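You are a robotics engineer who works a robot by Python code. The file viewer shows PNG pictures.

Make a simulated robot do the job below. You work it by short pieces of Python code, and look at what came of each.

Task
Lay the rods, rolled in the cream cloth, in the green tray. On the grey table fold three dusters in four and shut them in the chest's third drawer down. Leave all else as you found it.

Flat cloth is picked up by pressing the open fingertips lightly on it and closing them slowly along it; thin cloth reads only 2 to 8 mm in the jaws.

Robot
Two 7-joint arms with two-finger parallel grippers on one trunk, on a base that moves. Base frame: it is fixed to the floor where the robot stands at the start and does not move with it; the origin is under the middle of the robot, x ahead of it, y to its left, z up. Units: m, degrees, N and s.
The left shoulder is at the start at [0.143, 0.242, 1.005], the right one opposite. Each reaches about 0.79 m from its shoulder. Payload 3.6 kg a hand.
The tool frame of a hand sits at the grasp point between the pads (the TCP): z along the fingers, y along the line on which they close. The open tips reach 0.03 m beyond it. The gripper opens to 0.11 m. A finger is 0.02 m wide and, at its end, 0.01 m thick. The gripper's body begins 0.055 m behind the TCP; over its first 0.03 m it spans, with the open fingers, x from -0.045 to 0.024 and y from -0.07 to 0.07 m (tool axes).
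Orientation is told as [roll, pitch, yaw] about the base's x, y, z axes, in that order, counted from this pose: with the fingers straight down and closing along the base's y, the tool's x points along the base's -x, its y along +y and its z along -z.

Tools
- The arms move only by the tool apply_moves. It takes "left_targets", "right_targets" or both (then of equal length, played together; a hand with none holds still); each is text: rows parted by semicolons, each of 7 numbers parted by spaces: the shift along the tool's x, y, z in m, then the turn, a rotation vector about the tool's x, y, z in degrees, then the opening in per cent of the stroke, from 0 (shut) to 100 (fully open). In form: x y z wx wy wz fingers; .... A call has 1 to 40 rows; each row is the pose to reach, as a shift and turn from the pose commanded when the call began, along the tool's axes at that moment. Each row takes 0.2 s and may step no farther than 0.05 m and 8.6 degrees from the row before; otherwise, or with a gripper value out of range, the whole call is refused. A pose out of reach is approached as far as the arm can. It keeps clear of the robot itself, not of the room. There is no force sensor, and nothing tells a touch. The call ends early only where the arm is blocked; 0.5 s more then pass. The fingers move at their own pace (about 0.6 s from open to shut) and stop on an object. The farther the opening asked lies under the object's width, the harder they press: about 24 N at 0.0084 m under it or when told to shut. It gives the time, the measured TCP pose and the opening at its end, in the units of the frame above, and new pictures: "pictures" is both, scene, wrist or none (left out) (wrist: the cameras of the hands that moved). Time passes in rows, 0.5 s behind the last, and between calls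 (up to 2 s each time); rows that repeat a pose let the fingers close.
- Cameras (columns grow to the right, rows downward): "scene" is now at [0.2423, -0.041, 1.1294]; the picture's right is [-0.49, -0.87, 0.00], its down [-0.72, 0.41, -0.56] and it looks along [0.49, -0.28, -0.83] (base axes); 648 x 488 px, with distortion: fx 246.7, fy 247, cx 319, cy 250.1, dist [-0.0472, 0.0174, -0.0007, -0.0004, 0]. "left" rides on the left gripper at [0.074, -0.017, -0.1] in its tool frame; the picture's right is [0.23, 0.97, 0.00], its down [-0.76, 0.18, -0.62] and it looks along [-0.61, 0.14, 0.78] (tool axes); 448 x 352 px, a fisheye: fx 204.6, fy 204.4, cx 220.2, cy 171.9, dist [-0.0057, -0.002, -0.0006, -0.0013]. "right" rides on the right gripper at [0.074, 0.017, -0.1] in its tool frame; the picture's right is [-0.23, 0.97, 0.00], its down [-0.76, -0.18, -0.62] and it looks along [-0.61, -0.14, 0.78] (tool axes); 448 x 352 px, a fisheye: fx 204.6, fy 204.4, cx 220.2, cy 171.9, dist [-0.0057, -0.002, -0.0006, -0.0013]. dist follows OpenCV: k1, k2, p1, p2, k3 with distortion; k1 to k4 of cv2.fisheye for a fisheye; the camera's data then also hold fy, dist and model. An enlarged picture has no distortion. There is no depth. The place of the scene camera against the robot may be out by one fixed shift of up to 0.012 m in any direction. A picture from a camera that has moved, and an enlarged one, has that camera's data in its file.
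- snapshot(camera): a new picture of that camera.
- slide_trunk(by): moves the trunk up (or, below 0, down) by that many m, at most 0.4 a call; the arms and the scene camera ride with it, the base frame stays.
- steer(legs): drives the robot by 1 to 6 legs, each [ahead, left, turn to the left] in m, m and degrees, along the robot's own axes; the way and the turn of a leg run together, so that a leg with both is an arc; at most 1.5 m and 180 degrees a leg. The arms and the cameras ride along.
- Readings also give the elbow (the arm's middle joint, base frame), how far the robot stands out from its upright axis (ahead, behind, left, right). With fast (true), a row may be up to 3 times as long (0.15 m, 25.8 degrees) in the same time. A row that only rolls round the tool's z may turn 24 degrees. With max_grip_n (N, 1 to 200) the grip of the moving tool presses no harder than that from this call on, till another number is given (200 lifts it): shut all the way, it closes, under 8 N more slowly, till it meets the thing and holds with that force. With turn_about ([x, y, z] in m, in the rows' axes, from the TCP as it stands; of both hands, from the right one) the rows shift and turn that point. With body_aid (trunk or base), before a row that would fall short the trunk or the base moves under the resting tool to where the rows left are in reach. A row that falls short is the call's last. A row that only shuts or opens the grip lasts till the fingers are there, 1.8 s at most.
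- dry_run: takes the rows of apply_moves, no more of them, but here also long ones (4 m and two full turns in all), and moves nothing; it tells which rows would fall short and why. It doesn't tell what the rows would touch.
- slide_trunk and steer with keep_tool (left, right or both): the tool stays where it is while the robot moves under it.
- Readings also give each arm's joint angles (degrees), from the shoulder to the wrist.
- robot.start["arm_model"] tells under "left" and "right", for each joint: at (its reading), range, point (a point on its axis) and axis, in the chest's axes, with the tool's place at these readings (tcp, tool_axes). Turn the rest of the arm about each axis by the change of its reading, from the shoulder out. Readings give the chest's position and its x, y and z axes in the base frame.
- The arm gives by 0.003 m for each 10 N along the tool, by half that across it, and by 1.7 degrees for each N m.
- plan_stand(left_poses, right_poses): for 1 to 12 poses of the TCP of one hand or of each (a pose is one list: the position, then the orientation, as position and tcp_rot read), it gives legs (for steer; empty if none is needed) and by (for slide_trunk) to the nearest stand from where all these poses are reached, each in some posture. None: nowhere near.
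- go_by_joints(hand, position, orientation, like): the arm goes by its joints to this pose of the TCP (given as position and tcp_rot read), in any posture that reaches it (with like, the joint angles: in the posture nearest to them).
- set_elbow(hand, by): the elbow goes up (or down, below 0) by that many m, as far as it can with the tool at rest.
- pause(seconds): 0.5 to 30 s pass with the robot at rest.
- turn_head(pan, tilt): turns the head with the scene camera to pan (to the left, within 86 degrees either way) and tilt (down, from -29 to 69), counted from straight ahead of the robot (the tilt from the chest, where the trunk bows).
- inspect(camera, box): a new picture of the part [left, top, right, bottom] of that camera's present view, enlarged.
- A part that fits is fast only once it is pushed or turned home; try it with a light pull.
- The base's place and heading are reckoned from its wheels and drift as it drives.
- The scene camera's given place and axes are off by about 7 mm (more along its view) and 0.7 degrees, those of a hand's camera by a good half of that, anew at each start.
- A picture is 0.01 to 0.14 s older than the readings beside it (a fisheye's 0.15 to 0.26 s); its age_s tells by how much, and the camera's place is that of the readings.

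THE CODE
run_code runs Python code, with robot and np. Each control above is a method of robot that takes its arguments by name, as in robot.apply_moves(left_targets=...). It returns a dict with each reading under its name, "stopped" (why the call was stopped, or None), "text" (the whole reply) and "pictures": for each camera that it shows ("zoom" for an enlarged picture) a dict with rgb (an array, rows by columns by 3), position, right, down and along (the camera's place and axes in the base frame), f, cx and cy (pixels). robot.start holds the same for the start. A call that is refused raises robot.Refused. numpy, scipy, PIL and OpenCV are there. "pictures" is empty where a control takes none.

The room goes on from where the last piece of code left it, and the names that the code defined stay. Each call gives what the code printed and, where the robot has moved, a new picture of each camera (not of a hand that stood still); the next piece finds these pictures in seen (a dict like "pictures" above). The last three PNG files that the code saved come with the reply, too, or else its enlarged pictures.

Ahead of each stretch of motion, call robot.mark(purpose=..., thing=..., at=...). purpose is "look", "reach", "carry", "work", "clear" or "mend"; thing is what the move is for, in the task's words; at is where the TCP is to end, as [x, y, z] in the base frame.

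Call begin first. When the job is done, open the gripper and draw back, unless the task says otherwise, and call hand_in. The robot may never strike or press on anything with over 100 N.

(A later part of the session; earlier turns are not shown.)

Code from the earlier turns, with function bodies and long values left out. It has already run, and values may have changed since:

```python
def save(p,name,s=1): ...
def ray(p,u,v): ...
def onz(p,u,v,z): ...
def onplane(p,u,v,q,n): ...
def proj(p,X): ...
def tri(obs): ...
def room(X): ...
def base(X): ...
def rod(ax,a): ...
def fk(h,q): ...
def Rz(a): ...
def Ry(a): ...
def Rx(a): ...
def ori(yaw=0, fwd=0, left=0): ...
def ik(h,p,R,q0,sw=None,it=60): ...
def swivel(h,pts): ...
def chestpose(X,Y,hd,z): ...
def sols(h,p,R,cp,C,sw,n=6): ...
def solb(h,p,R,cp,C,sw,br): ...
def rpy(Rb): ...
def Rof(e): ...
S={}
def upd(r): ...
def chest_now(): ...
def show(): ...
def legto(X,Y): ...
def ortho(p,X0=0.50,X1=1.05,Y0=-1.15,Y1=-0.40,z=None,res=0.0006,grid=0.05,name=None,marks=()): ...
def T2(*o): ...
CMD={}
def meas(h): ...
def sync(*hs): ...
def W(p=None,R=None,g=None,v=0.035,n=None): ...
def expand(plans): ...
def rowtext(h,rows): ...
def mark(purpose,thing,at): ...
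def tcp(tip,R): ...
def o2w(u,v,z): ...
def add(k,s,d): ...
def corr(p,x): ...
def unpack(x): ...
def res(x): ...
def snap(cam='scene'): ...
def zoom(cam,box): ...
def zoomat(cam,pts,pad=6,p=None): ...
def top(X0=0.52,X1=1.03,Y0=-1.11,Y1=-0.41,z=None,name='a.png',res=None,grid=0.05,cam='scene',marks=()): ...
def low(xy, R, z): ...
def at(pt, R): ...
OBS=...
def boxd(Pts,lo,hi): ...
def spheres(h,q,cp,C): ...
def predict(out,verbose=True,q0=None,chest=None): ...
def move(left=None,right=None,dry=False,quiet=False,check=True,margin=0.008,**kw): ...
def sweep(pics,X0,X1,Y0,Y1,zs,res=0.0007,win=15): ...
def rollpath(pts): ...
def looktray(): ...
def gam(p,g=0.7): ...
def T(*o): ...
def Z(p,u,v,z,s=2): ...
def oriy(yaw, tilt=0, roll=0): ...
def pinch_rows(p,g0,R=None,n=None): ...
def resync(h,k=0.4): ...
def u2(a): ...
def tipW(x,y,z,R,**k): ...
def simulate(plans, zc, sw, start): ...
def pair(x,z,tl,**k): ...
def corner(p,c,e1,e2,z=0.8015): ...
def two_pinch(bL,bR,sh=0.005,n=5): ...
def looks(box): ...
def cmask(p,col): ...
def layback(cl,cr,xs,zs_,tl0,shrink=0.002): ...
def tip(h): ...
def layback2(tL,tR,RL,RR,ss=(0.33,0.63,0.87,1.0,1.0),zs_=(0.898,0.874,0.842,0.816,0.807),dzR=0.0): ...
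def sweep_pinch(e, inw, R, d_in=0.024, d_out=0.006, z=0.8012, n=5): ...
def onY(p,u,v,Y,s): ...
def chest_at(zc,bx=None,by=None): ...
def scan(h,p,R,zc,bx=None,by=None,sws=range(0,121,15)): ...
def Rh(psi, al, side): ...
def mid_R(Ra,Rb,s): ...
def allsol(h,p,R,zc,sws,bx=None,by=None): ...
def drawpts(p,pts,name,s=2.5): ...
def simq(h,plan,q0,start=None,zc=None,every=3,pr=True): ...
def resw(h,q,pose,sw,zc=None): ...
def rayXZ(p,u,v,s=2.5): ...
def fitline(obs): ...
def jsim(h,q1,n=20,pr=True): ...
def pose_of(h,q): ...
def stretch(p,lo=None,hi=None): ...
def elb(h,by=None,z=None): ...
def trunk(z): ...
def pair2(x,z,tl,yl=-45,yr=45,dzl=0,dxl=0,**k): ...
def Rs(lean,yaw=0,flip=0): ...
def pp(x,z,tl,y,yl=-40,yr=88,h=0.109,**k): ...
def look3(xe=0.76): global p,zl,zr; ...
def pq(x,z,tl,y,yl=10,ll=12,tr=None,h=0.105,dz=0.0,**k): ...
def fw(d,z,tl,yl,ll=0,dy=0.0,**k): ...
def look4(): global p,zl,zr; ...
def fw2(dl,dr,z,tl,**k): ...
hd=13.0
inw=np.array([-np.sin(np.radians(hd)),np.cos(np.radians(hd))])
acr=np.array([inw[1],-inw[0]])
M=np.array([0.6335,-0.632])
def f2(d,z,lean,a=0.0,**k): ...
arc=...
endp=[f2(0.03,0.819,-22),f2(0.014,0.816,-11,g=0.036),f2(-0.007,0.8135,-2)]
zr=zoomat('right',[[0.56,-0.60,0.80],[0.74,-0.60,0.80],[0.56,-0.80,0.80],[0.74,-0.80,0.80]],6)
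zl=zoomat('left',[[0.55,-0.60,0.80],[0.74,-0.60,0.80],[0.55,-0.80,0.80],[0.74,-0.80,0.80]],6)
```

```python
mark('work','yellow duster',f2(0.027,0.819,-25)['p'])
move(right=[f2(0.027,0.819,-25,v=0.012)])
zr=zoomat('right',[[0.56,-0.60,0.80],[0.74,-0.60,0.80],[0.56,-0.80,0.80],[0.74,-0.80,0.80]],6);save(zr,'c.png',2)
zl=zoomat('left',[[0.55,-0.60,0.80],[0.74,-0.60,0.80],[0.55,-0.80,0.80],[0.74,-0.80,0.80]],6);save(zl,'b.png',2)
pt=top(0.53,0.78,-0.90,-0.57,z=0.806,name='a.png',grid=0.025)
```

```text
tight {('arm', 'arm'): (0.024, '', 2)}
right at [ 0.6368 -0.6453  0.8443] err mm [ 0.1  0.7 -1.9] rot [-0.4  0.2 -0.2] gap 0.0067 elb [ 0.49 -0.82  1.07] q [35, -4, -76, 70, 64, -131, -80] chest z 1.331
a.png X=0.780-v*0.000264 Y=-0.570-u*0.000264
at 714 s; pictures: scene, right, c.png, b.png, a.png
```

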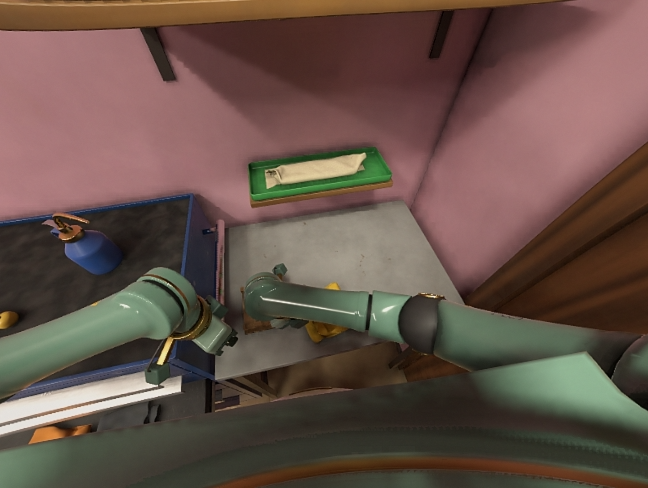

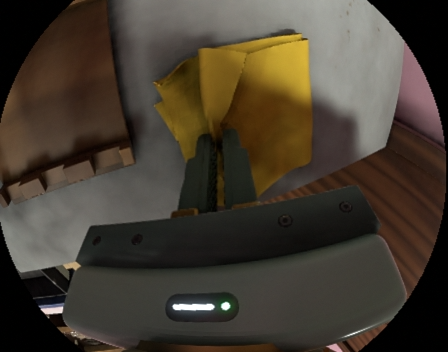

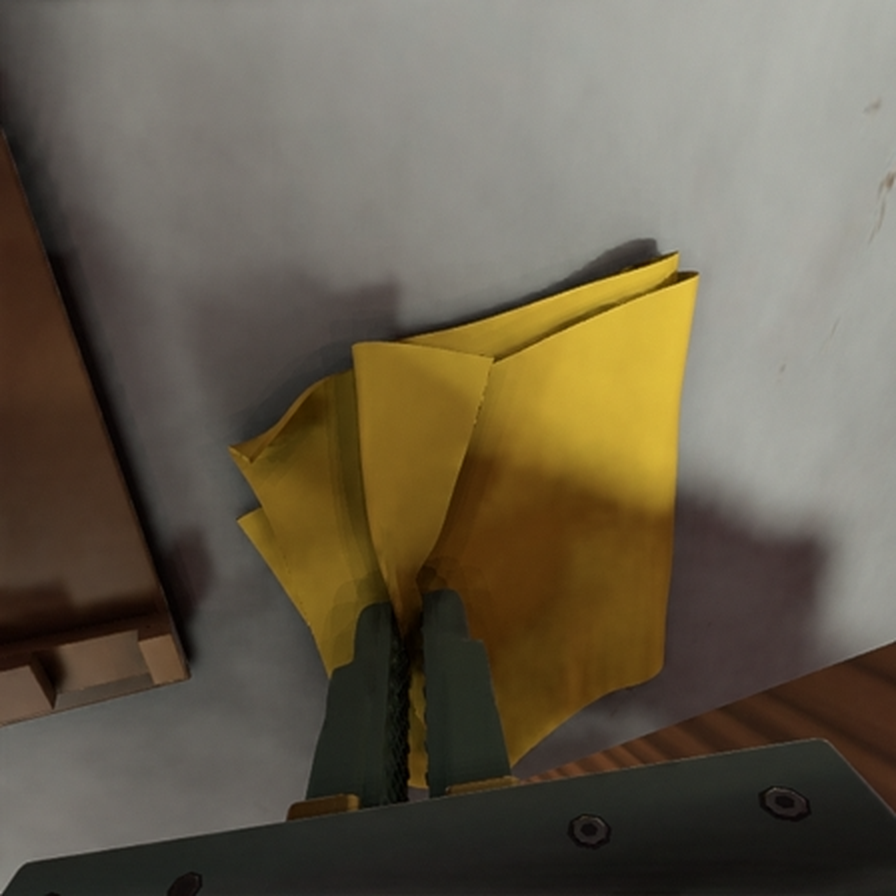

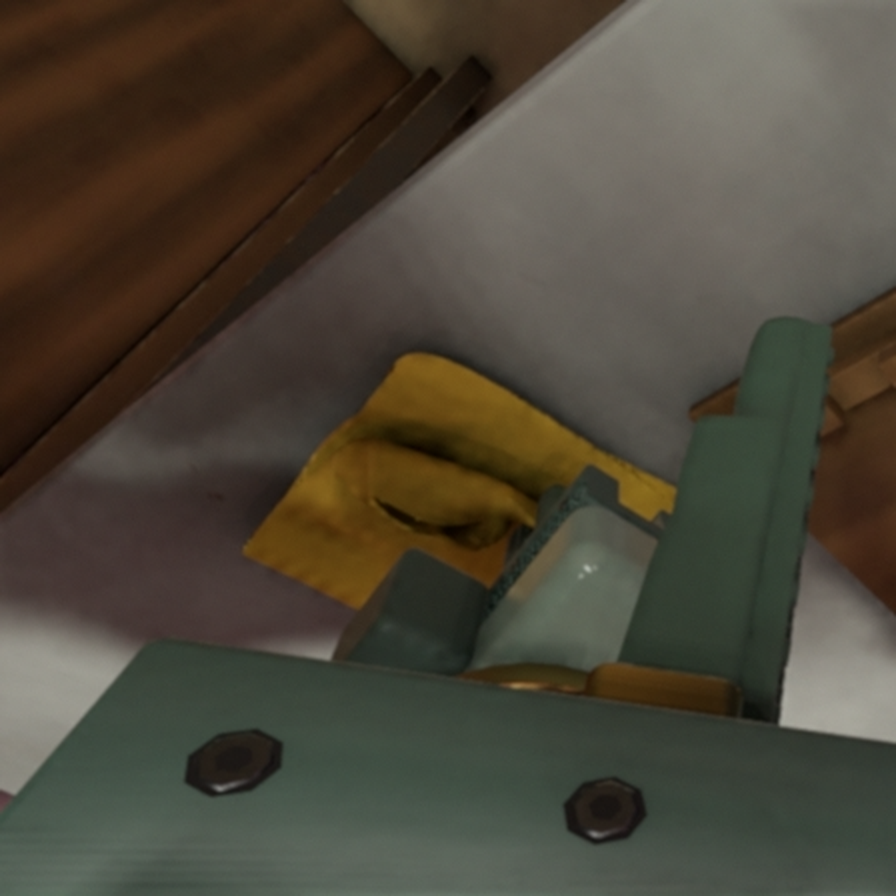

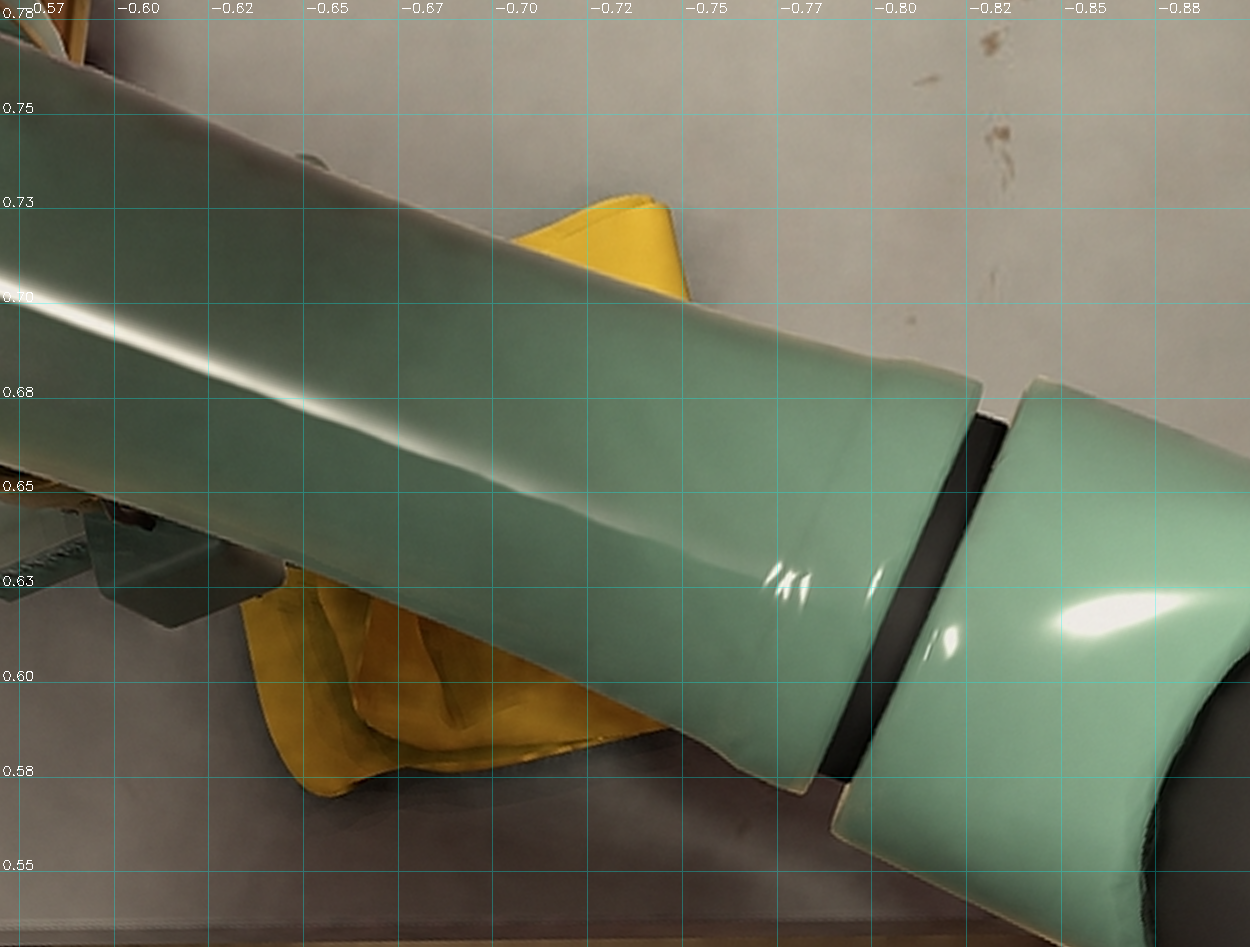

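```python
mark('clear','yellow duster',f2(0.0,0.88,0)['p'])
move(right=[f2(0.012,0.816,-12,g=0.036,n=4),f2(-0.009,0.8135,-2,n=3),f2(-0.010,0.845,0,v=0.02),f2(0.02,0.885,0,0.004,v=0.025)])
zr=zoomat('right',[[0.56,-0.60,0.80],[0.74,-0.60,0.80],[0.56,-0.80,0.80],[0.74,-0.80,0.80]],6);save(zr,'c.png',2)
zl=zoomat('left',[[0.55,-0.60,0.80],[0.74,-0.60,0.80],[0.55,-0.80,0.80],[0.74,-0.80,0.80]],6);save(zl,'b.png',2)
```

```text
right at [ 0.641  -0.6495  0.9148] err mm [-0.9  1.  -0.2] rot [-0.2 -0.1 -0.2] gap 0.036 elb [ 0.5  -0.9   1.08] q [38, 11, -67, 96, 79, -123, -85] chest z 1.331
at 716 s; pictures: scene, right, c.png, b.png
```

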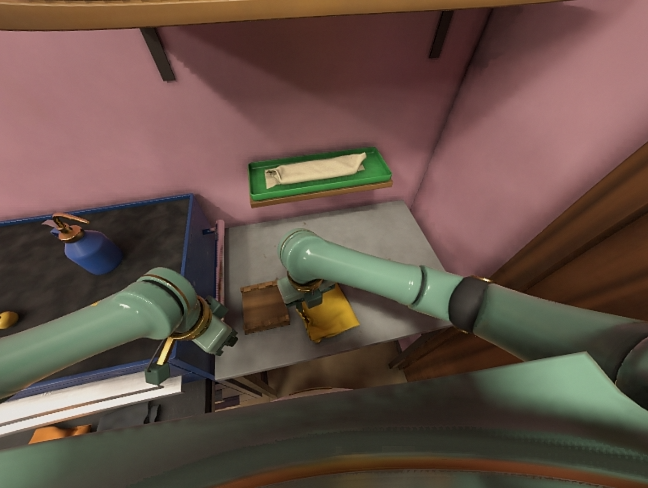

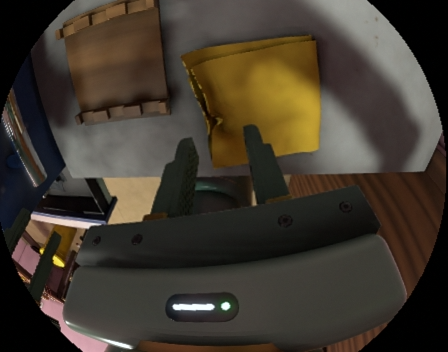

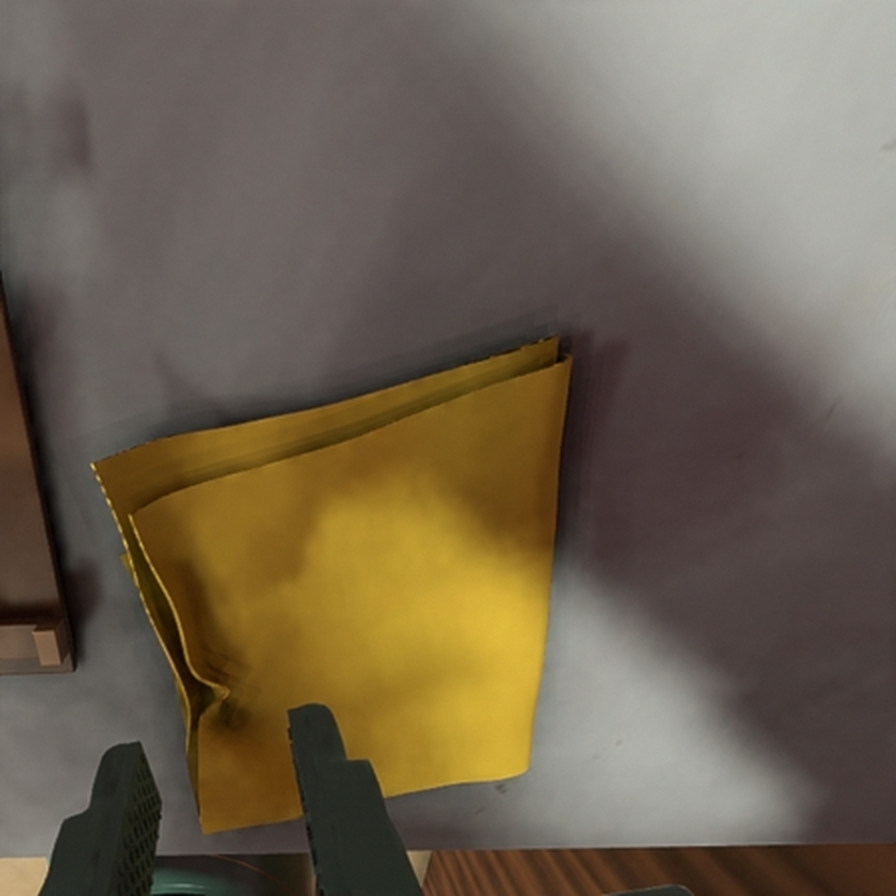

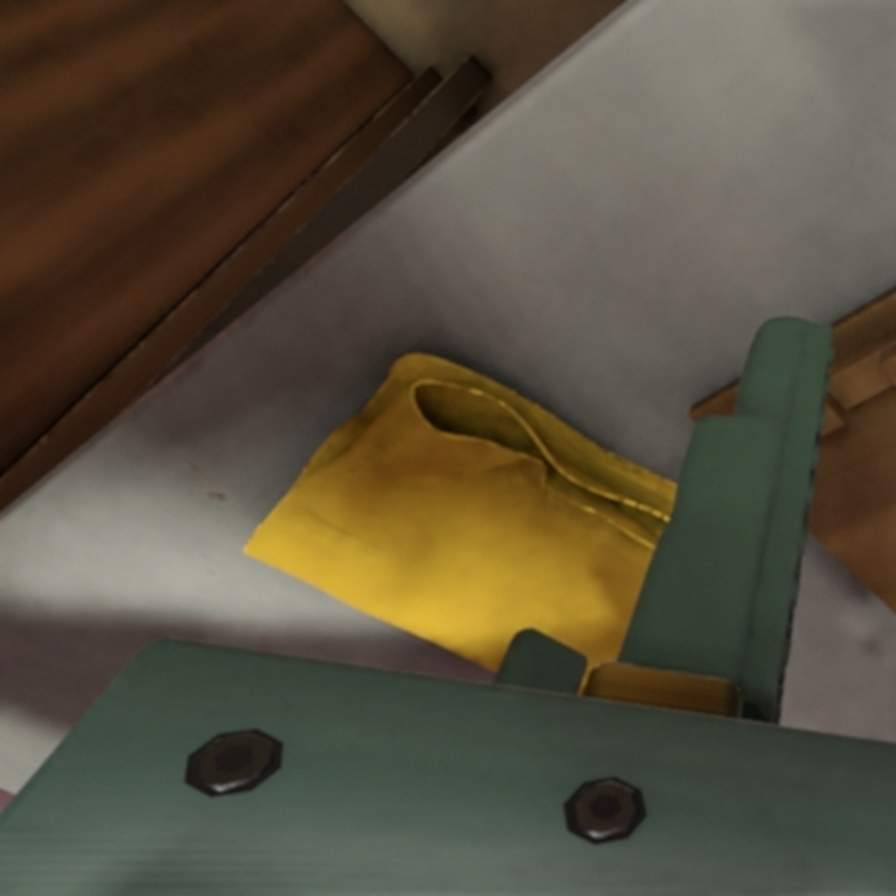

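```python
sF=Z(zr,572,357,0.812)[:2];sN=Z(zr,527,772,0.810)[:2];sM=Z(zr,550,590,0.810)[:2]
print('spine',sF,sM,sN,'open end',Z(zr,93,463,0.81),Z(zr,130,515,0.815),Z(zr,122,558,0.802),Z(zr,203,833,0.815))
v_=(sF-sN)/np.linalg.norm(sF-sN);hd=float(np.degrees(np.arctan2(v_[1],v_[0])));print(hd,np.linalg.norm(sF-sN))
inw=np.array([-np.sin(np.radians(hd)),np.cos(np.radians(hd))]);ES=(sF+sN)/2
for fw_ in(4,8,12):
    R=Rz(hd)@ori(-180,fw_,5.5);print(fw_);allsol('left',tcp([*(ES+inw*0.015),0.803],R),R,1.33,[35,50,60])
```

```text
spine [ 0.7218 -0.7446] [ 0.6616 -0.7604] [ 0.5905 -0.7756] open end [ 0.6979 -0.6119  0.81  ] [ 0.685  -0.6222  0.815 ] [ 0.6703 -0.6165  0.802 ] [ 0.5639 -0.6417  0.815 ]
13.305001638243839 0.13489335987115014
4
  sw 35 [40, -21, -69, 43, 53, -99, -71] [0.51, -0.53, 1.11] table 0.075 torso 0.15
  sw 50 [45, -20, -81, 43, 64, -95, -67] [0.53, -0.52, 1.12] table 0.075 torso 0.16
  sw 60 [49, -19, -89, 43, 72, -92, -65] [0.54, -0.52, 1.13] table 0.075 torso 0.17
8
  sw 35 [38, -20, -71, 46, 49, -99, -68] [0.51, -0.52, 1.1] table 0.074 torso 0.15
  sw 50 [44, -19, -83, 46, 60, -96, -64] [0.53, -0.52, 1.12] table 0.074 torso 0.16
  sw 60 [48, -19, -91, 46, 68, -93, -61] [0.54, -0.52, 1.13] table 0.074 torso 0.17
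12
  sw 35 [37, -20, -72, 48, 45, -100, -65] [0.5, -0.52, 1.1] table 0.073 torso 0.15
  sw 50 [43, -19, -84, 48, 56, -97, -60] [0.52, -0.52, 1.11] table 0.073 torso 0.16
  sw 60 [47, -19, -92, 48, 64, -94, -58] [0.54, -0.52, 1.12] table 0.073 torso 0.17
at 716 s; pictures: none, as the robot has not moved
```

```python
RP=Rz(hd)@ori(-180,4,5.5)
p0,g0,rows=sweep_pinch(ES,inw,RP,0.038,0.008,0.803,6)
Rp=[tipW(0.69,-0.79,0.91,Rz(10)@ori(180,2),v=0.04),tipW(0.745,-0.915,0.905,ori(180,4),v=0.04)]
Lp=[tipW(0.59,-0.51,0.925,ori(-70,4,-2),v=0.04),tipW(0.615,-0.62,0.895,ori(-115,4,1),g=0.04,v=0.04),tipW(0.645,-0.725,0.85,ori(-155,4,4),g=g0,v=0.035),W(p0+[0,0,0.02],RP,v=0.02)]
move(left=Lp,right=Rp,dry=True)
```

```text
pred left 17 rows bad [] elbow [ 0.5  -0.51  1.11] [ 0.57 -0.18  1.14] q [36, -18, -86, 48, 72, -120, -62] [49, 45, -69, 132, 82, -97, 65]
 pred right 17 rows bad [] elbow [ 0.47 -1.04  1.09] [ 0.5  -0.93  1.13] q [38, 16, -64, 90, 81, -123, -115] [38, 38, -46, 102, 85, -108, -88]
  tight {('right', 'door'): (0.014, 'upper', 16)}
  every row is in reach
at 716 s; pictures: scene
```

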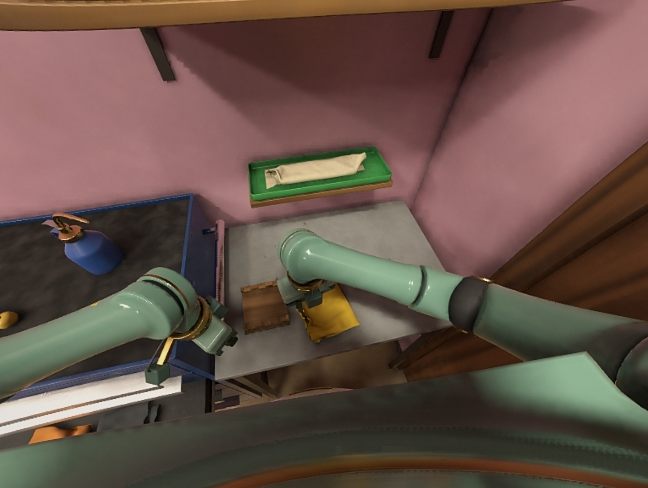

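```python
mark('clear','yellow duster',Rp[-1]['p'])
elb('right',by=-0.03)
Rp=[tipW(0.69,-0.79,0.905,Rz(10)@ori(180,2),v=0.04),tipW(0.745,-0.91,0.895,ori(175,4),v=0.04)]
move(left=Lp,right=Rp,dry=True)
```

```text
right elbow [ 0.465 -0.874  1.05 ] None [28, 6, -55, 96, 74, -134, -89] err [-0.7  0.7 -0.2]
 pred left 17 rows bad [] elbow [ 0.5  -0.51  1.11] [ 0.57 -0.18  1.14] q [36, -18, -86, 48, 72, -120, -62] [49, 45, -69, 132, 82, -97, 65]
 pred right 17 rows bad [] elbow [ 0.46 -1.01  1.06] [ 0.46 -0.9   1.09] q [28, 10, -52, 89, 76, -133, -113] [30, 29, -31, 102, 81, -117, -91]
  every row is in reach
at 717 s; pictures: scene
```

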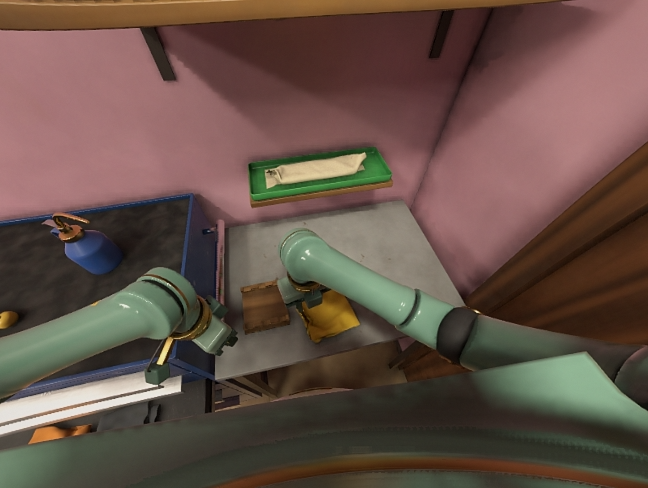

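```python
mark('reach','yellow duster',p0)
move(left=Lp,right=Rp)
zl=zoomat('left',[[0.56,-0.60,0.80],[0.74,-0.60,0.80],[0.56,-0.80,0.80],[0.74,-0.80,0.80]],6);save(zl,'b.png',2)
zr=zoomat('right',[[0.56,-0.60,0.80],[0.74,-0.60,0.80],[0.56,-0.80,0.80],[0.74,-0.80,0.80]],6);save(zr,'c.png',2)
```

```text
left at [ 0.6498 -0.7483  0.8505] err mm [-1.5  0.5 -2.3] rot [ 0.  -0.1 -0. ] gap 0.0462 elb [ 0.55 -0.51  1.13] q [49, -18, -87, 49, 72, -97, -62] chest z 1.3321
right at [ 0.7433 -0.9106  0.9255] err mm [ 0.4 -0.6  0.6] rot [ 0.  -0.2  0.1] gap 0.036 elb [ 0.46 -1.    1.09] q [30, 29, -31, 90, 76, -117, -113] chest z 1.3321
at 721 s; pictures: scene, right, left, b.png, c.png
```

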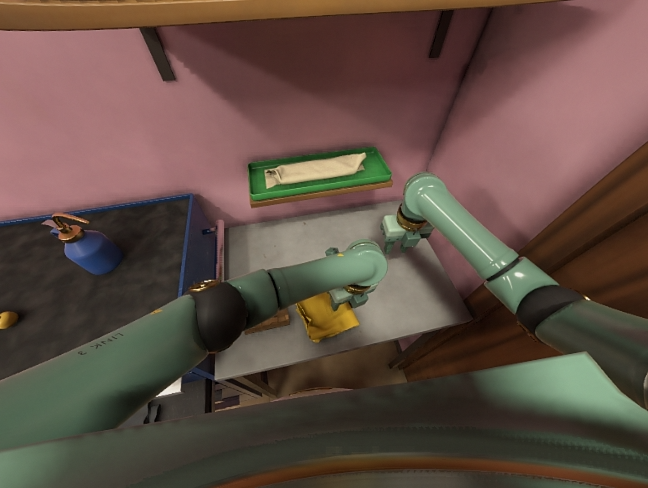

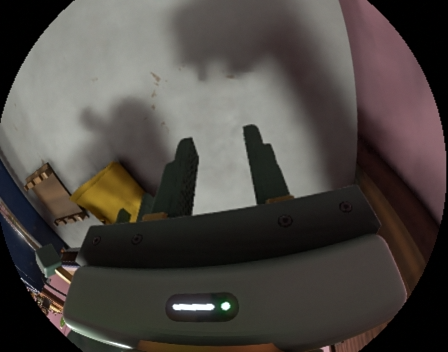

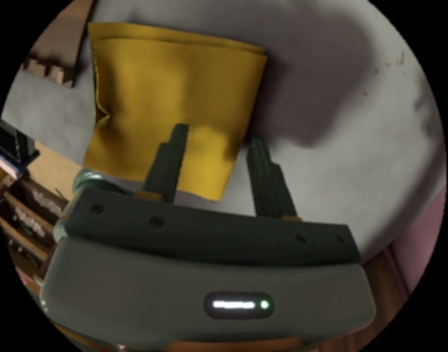

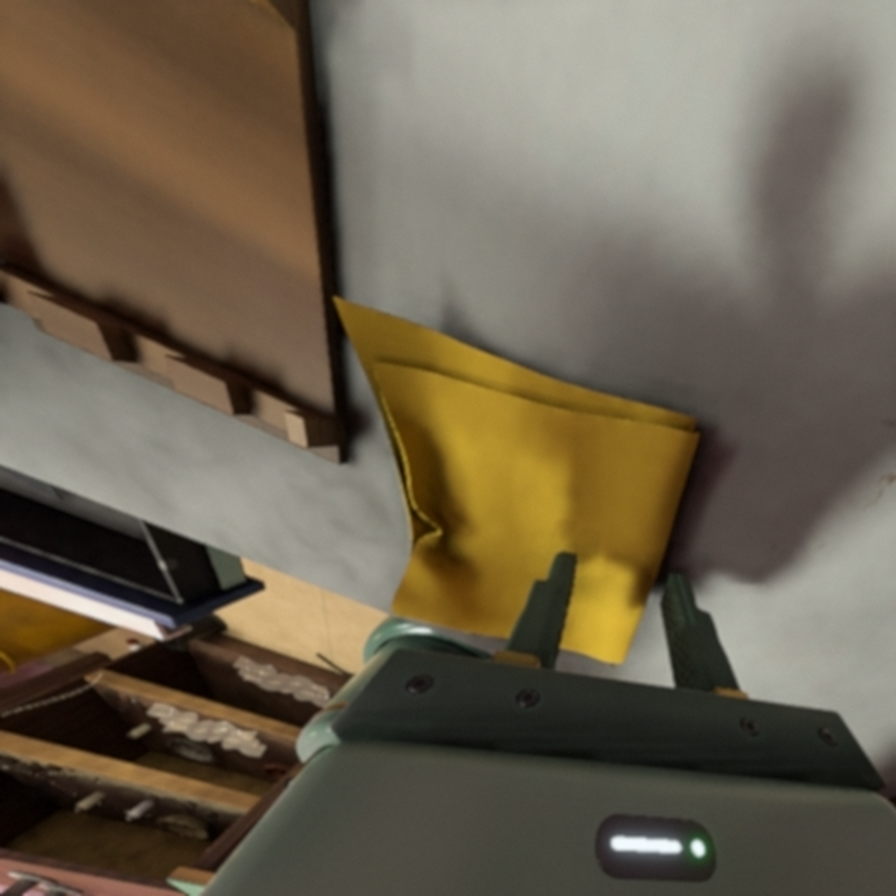

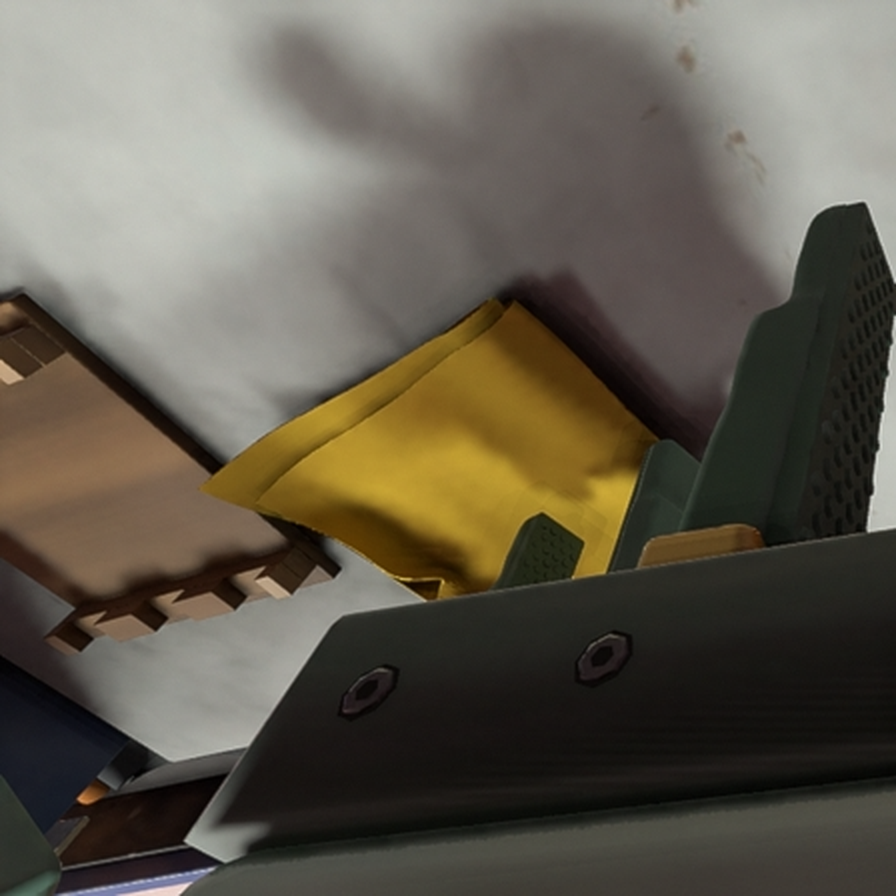

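```python
e=meas('left')[0]-CMD['left'][0]
Ee=[Z(zl,u,v,0.809)[:2] for u,v in[(700,433),(665,555),(622,662)]];print(Ee,[(x-ES)@inw for x in Ee],e)
off=float(np.mean([(x-ES)@inw for x in Ee]));print(off)
p0,g0,rows=sweep_pinch(ES+inw*min(off,0.002),inw,RP,0.038,0.008,0.803,6)
for w in rows:
    if w['p'] is not None: w['p']=w['p']-e*[1,1,0.8]
mark('reach','yellow duster',rows[1]['p'])
move(left=rows)
zl=zoomat('left',[[0.58,-0.62,0.80],[0.73,-0.62,0.80],[0.58,-0.79,0.80],[0.73,-0.79,0.80]],6);save(zl,'b.png',2)
pt=top(0.53,0.78,-0.85,-0.57,z=0.806,name='a.png',grid=0.025)
```

```text
[array([ 0.7216, -0.7481]), array([ 0.6688, -0.7623]), array([ 0.5906, -0.7751])] [np.float64(-0.0033273023378804084), np.float64(-0.0050424826638945045), np.float64(0.0005406337291582943)] [-0.0015  0.0005 -0.0023]
-0.002609717090872206
left at [ 0.6499 -0.7337  0.8362] err mm [ 1.1 -1.3  2.4] rot [ 0.1 -0.3 -0. ] gap 0.0085 elb [ 0.56 -0.5   1.14] q [54, -15, -100, 51, 80, -89, -60] chest z 1.3323
a.png X=0.780-v*0.000263 Y=-0.570-u*0.000263
at 729 s; pictures: scene, left, b.png, a.png
```

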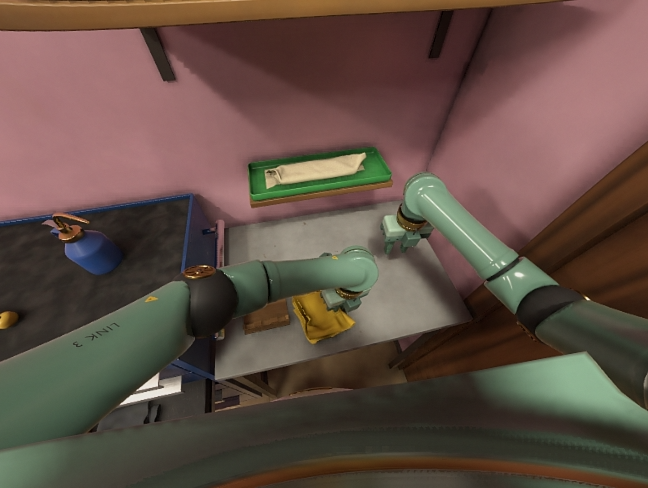

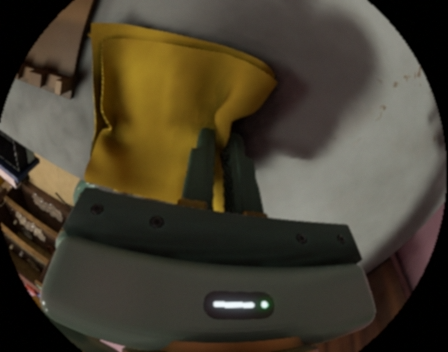

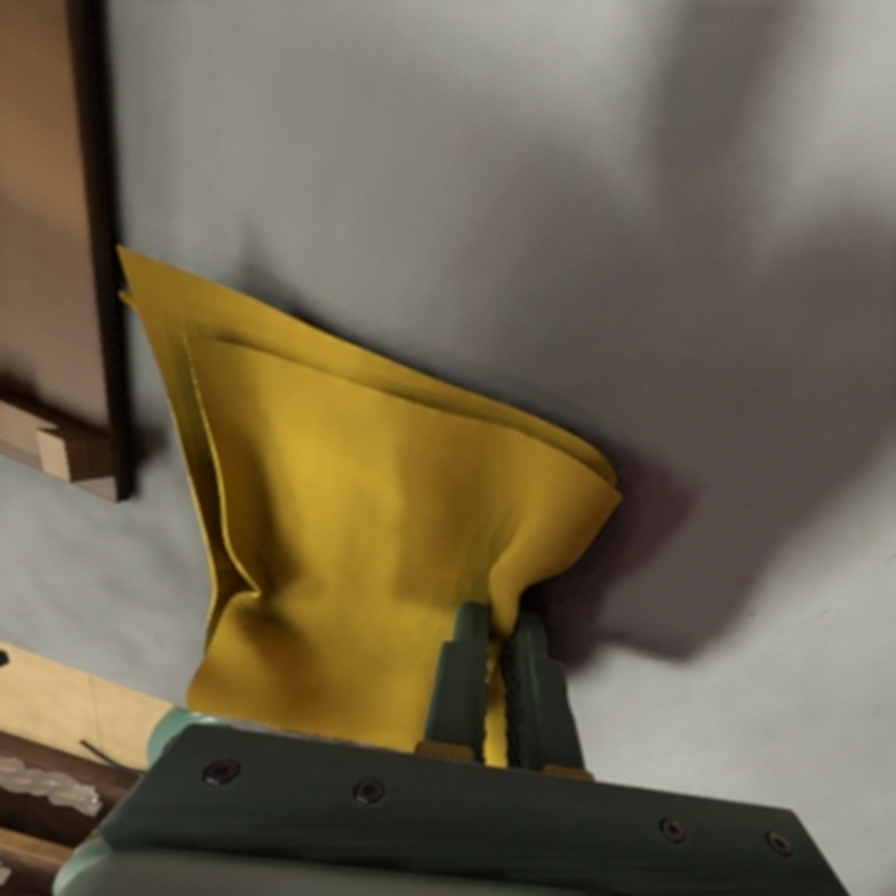

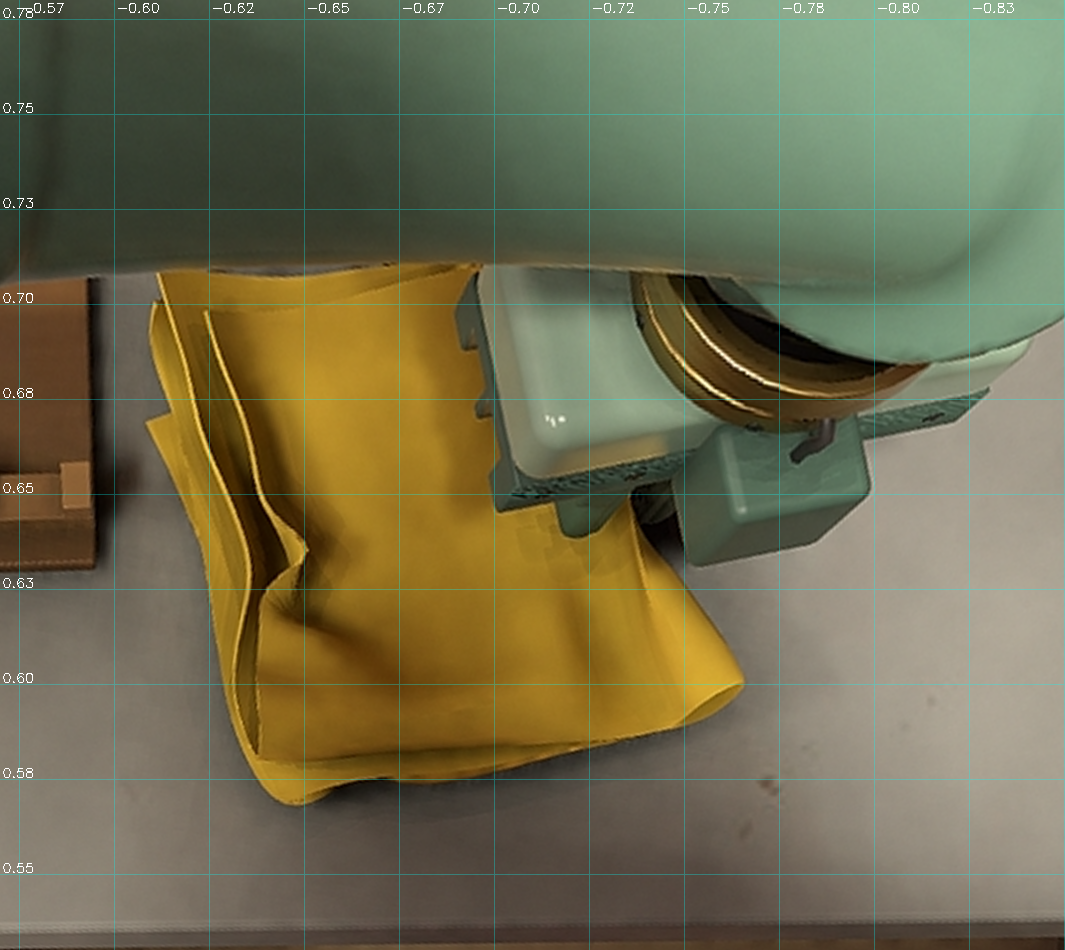

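```python
mark('carry','yellow duster',[0.45,-0.23,0.71])
move(left=[tipW(0.65,-0.727,0.825,RP,v=0.012),tipW(0.645,-0.708,0.875,Rz(hd)@ori(-180,4,4),v=0.018),tipW(0.639,-0.682,0.925,ori(-167,4,1),v=0.018),tipW(0.634,-0.672,0.955,ori(-158,4),v=0.018)])
zl=zoom('left',[100,20,300,220]);save(zl,'b.png',2)
zr=zoomat('right',[[0.56,-0.60,0.80],[0.74,-0.60,0.80],[0.56,-0.76,0.80],[0.74,-0.76,0.80],[0.63,-0.67,0.96]],6);save(zr,'c.png',2)
p=zoomat('scene',[[0.54,-0.58,0.80],[0.74,-0.58,0.80],[0.54,-0.78,0.80],[0.74,-0.78,0.80]],6);save(p,'a.png',1.5)
```

```text
left at [ 0.6323 -0.6718  0.9827] err mm [ 0.4  0.2 -2.2] rot [-0.3 -0.2  0.1] gap 0.0056 elb [ 0.64 -0.38  1.21] q [71, 7, -97, 100, 94, -103, -26] chest z 1.3321
at 734 s; pictures: scene, left, b.png, c.png, a.png
```

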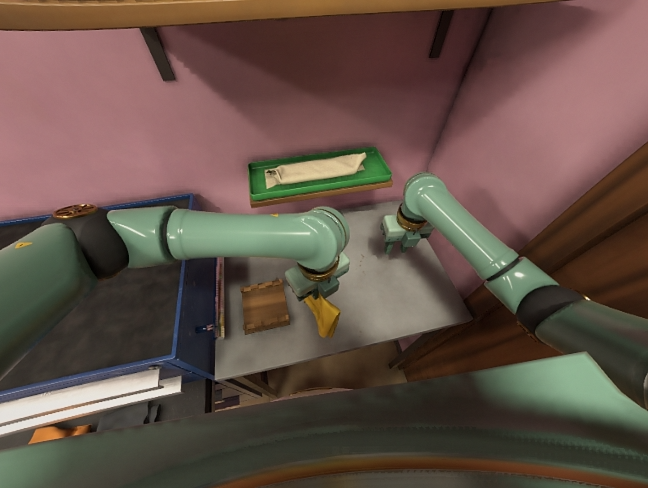

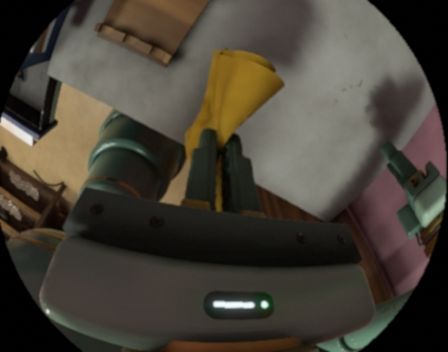

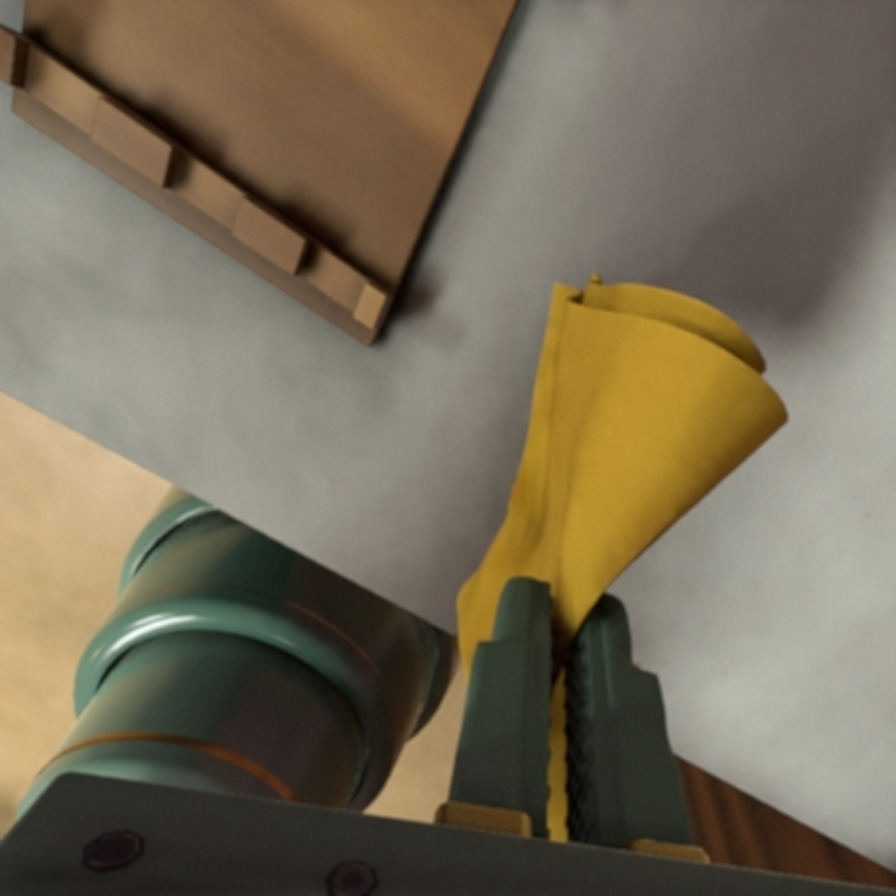

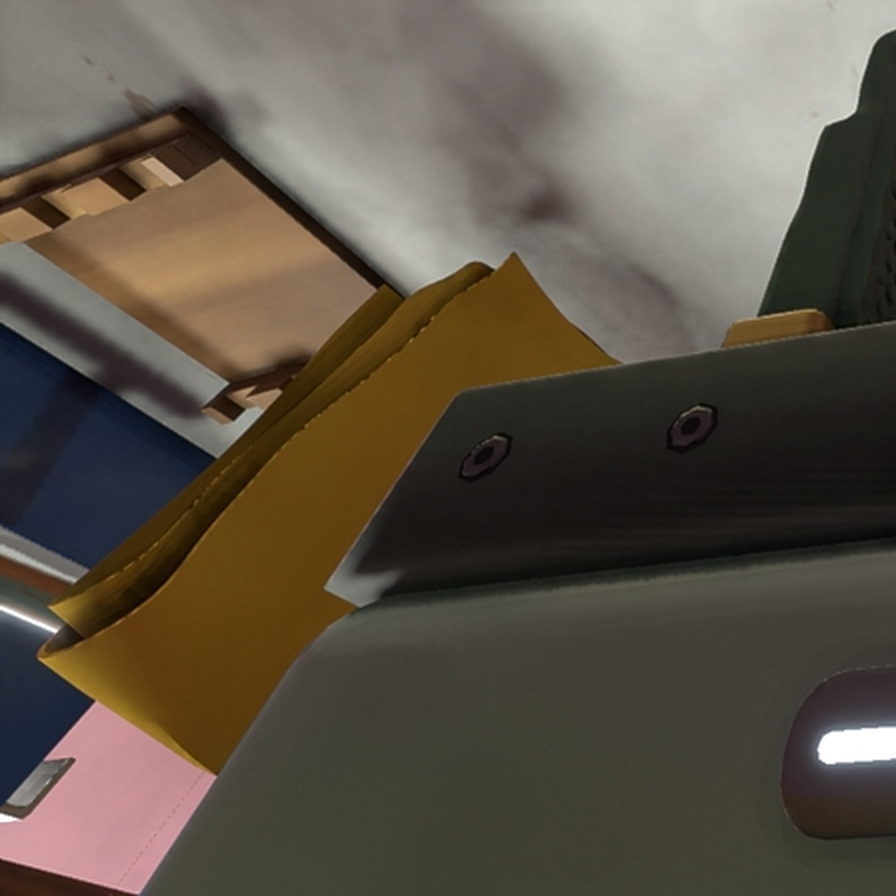

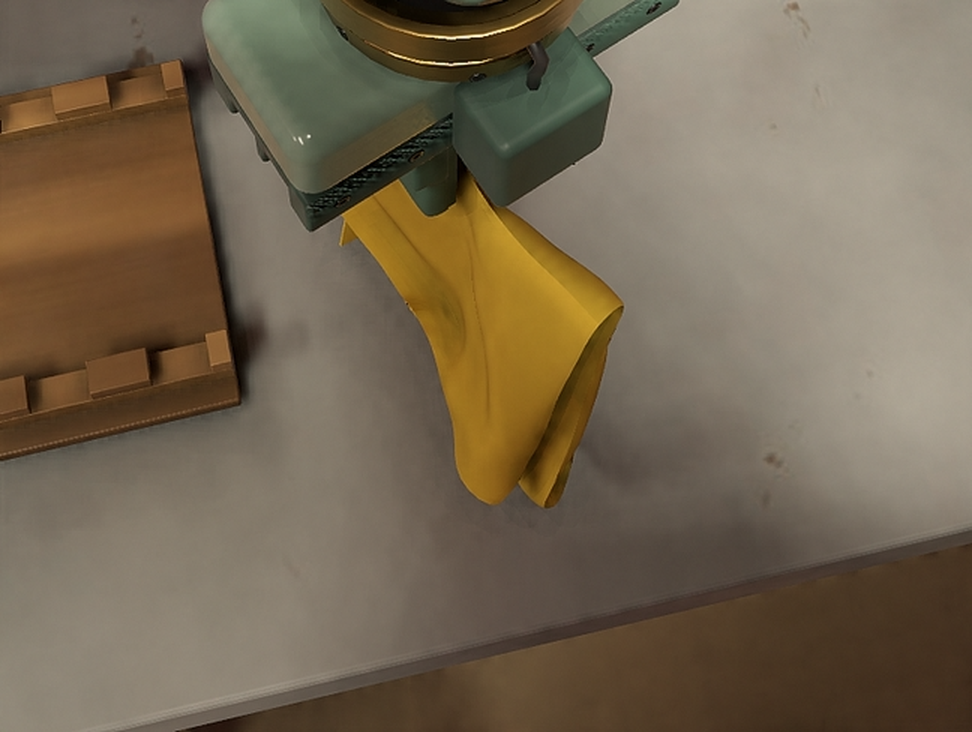

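```python
print({k:(np.round(v[0],2).tolist(),np.round(v[1],2).tolist()) for k,v in OBS.items()})
print('sw',swivel('left',fk('left',S['left_joint angles'])[2]))
c1=[tipW(0.615,-0.655,0.958,ori(-135,3),v=0.03),tipW(0.578,-0.615,0.958,ori(-102),v=0.03),tipW(0.535,-0.57,0.955,ori(-72,-4),v=0.03),tipW(0.478,-0.495,0.91,ori(-45,0),v=0.03),tipW(0.462,-0.465,0.875,ori(-36,2),v=0.03)]
move(left=c1,dry=True)
Q,bad,last=simq('left',c1,S['left_joint angles'],every=3)
```

```text
{'chest': ([0.55, -0.39, 0.0], [1.0, 0.29, 0.98]), 'handles': ([0.52, -0.34, 0.0], [0.56, 0.25, 0.94]), 'bar': ([0.6, -0.44, 0.86], [0.98, -0.38, 0.9]), 'door': ([-1.0, -1.5, 0.0], [2.0, -1.12, 2.5]), 'wall': ([1.02, -2.0, 0.0], [1.5, 1.0, 2.5]), 'shelf': ([0.88, -0.96, 1.0], [1.03, -0.55, 1.04]), 'shelf2': ([0.74, -1.08, 1.37], [1.03, -0.39, 1.5]), 'table': ([0.54, -1.09, 0.77], [1.02, -0.4, 0.8]), 'can': ([0.78, -0.33, 0.97], [0.88, -0.11, 1.17]), 'dfront': ([0.3, -0.36, 0.65], [0.36, 0.27, 0.74]), 'dright': ([0.34, -0.36, 0.65], [0.56, -0.34, 0.74]), 'dfloor': ([0.34, -0.36, 0.64], [1.0, 0.27, 0.66]), 'rack': ([0.63, -0.59, 0.8], [0.78, -0.47, 0.83])}
sw 81.63996122837702
 pred left 18 rows bad [] elbow [ 0.55 -0.38  1.17] [ 0.64 -0.2   1.22] q [55, 8, -118, 102, 59, -103, -18] [73, 41, -97, 138, 97, -98, 107]
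  every row is in reach
   0 [  71    8  -97  102   96 -103  -18] [ 0.64 -0.38  1.21] 82 True
   3 [  72   11  -99  108   96 -103    7] [ 0.64 -0.36  1.22] 84 True
   6 [  73   15 -101  114   97 -101   29] [ 0.64 -0.34  1.22] 85 True
   9 [  73   19 -103  122   96 -100   53] [ 0.64 -0.32  1.22] 86 True
   12 [  71   26 -108  130   90  -99   78] [ 0.62 -0.28  1.21] 86 True
   15 [  62   35 -115  138   72 -101  102] [ 0.58 -0.23  1.18] 84 True
   17 [  55   41 -118  137   59  -98  107] [ 0.55 -0.2   1.17] 83 True
at 734 s; pictures: scene
```

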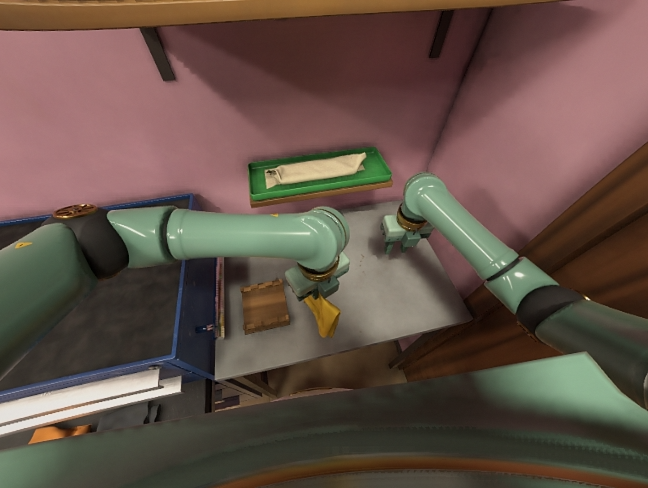

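```python
mark('carry','yellow duster',[0.45,-0.23,0.71])
move(left=c1)
elb('left',z=1.045)
c2=[tipW(0.44,-0.41,0.845,ori(-15),v=0.025),tipW(0.44,-0.335,0.81,ori(0,0,-6),v=0.025)]
move(left=c2,dry=True)
zl=snap('left');save(zl,'b.png',2)
```

```text
left at [ 0.4621 -0.466   0.9021] err mm [ 1.2 -1.  -2.9] rot [ 0.2 -0.1 -0.1] gap 0.0056 elb [ 0.55 -0.2   1.16] q [55, 41, -119, 137, 58, -98, 107] chest z 1.3317
left elbow [ 0.291 -0.231  1.06 ] None [-15, 31, -43, 137, 51, -126, 64] err [ 0.4 -0.4 -1.4]
 pred left 7 rows bad [] elbow [ 0.26 -0.21  1.07] [ 0.28 -0.13  1.16] q [-36, 34, -40, 127, 46, -120, 67] [-19, 53, -21, 137, 49, -75, 72]
  every row is in reach
at 742 s; pictures: scene, left, b.png
```

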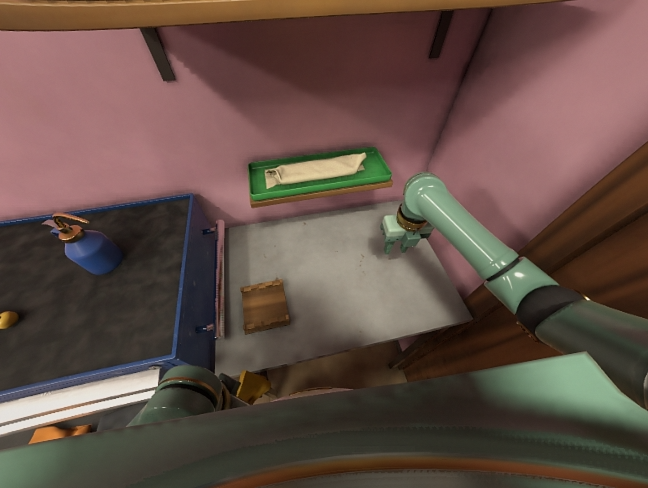

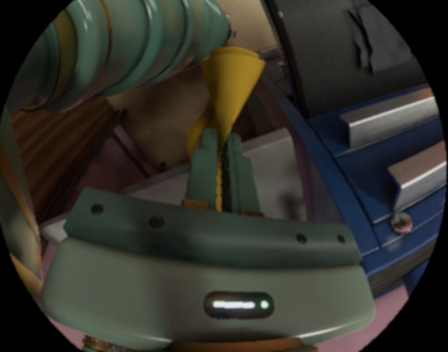

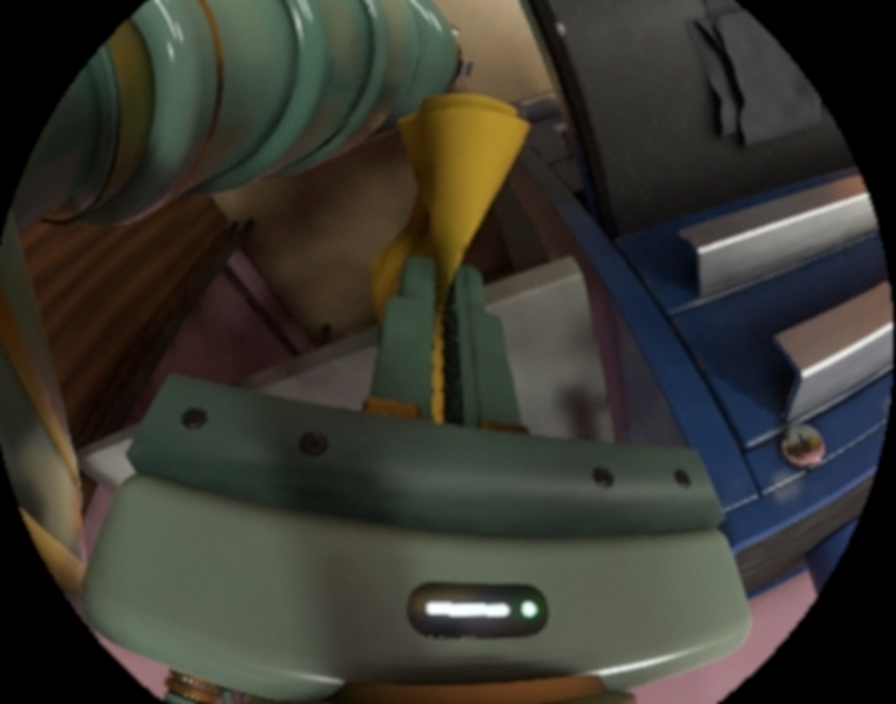

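```python
c2=[tipW(0.44,-0.41,0.845,ori(-15),v=0.025),tipW(0.441,-0.335,0.808,ori(0,0,-6),v=0.025),tipW(0.446,-0.283,0.765,ori(0,0,-13),v=0.02)]
mark('carry','yellow duster',[0.45,-0.225,0.708])
move(left=c2)
zl=snap('left');save(zl,'b.png',2)
ortho(zl,0.33,0.58,-0.40,-0.10,0.668,0.0003,0.025,'a.png')
move(left=[tipW(0.449,-0.260,0.72,ori(0,0,-16),v=0.02),tipW(0.45,-0.243,0.695,ori(0,0,-17),v=0.02),tipW(0.45,-0.23,0.679,ori(0,0,-17),v=0.02)],dry=True)
```

```text
tight {('left', 'handles'): (0.024, 'hand', 10)}
left at [ 0.4442 -0.2776  0.7952] err mm [-1.8 -1.3  1. ] rot [ 0.2  0.1 -0.2] gap 0.0039 elb [ 0.28 -0.11  1.18] q [-36, 59, -21, 111, 58, -50, 45] chest z 1.331
 pred left 7 rows bad [] elbow [ 0.28 -0.13  1.14] [ 0.3  -0.11  1.17] q [-34, 52, -30, 80, 61, -47, 5] [-22, 58, -23, 106, 84, -39, 39]
  tight {('left', 'handles'): (0.015, 'fore', 4)}
  every row is in reach
at 745 s; pictures: scene, left, b.png, a.png
```

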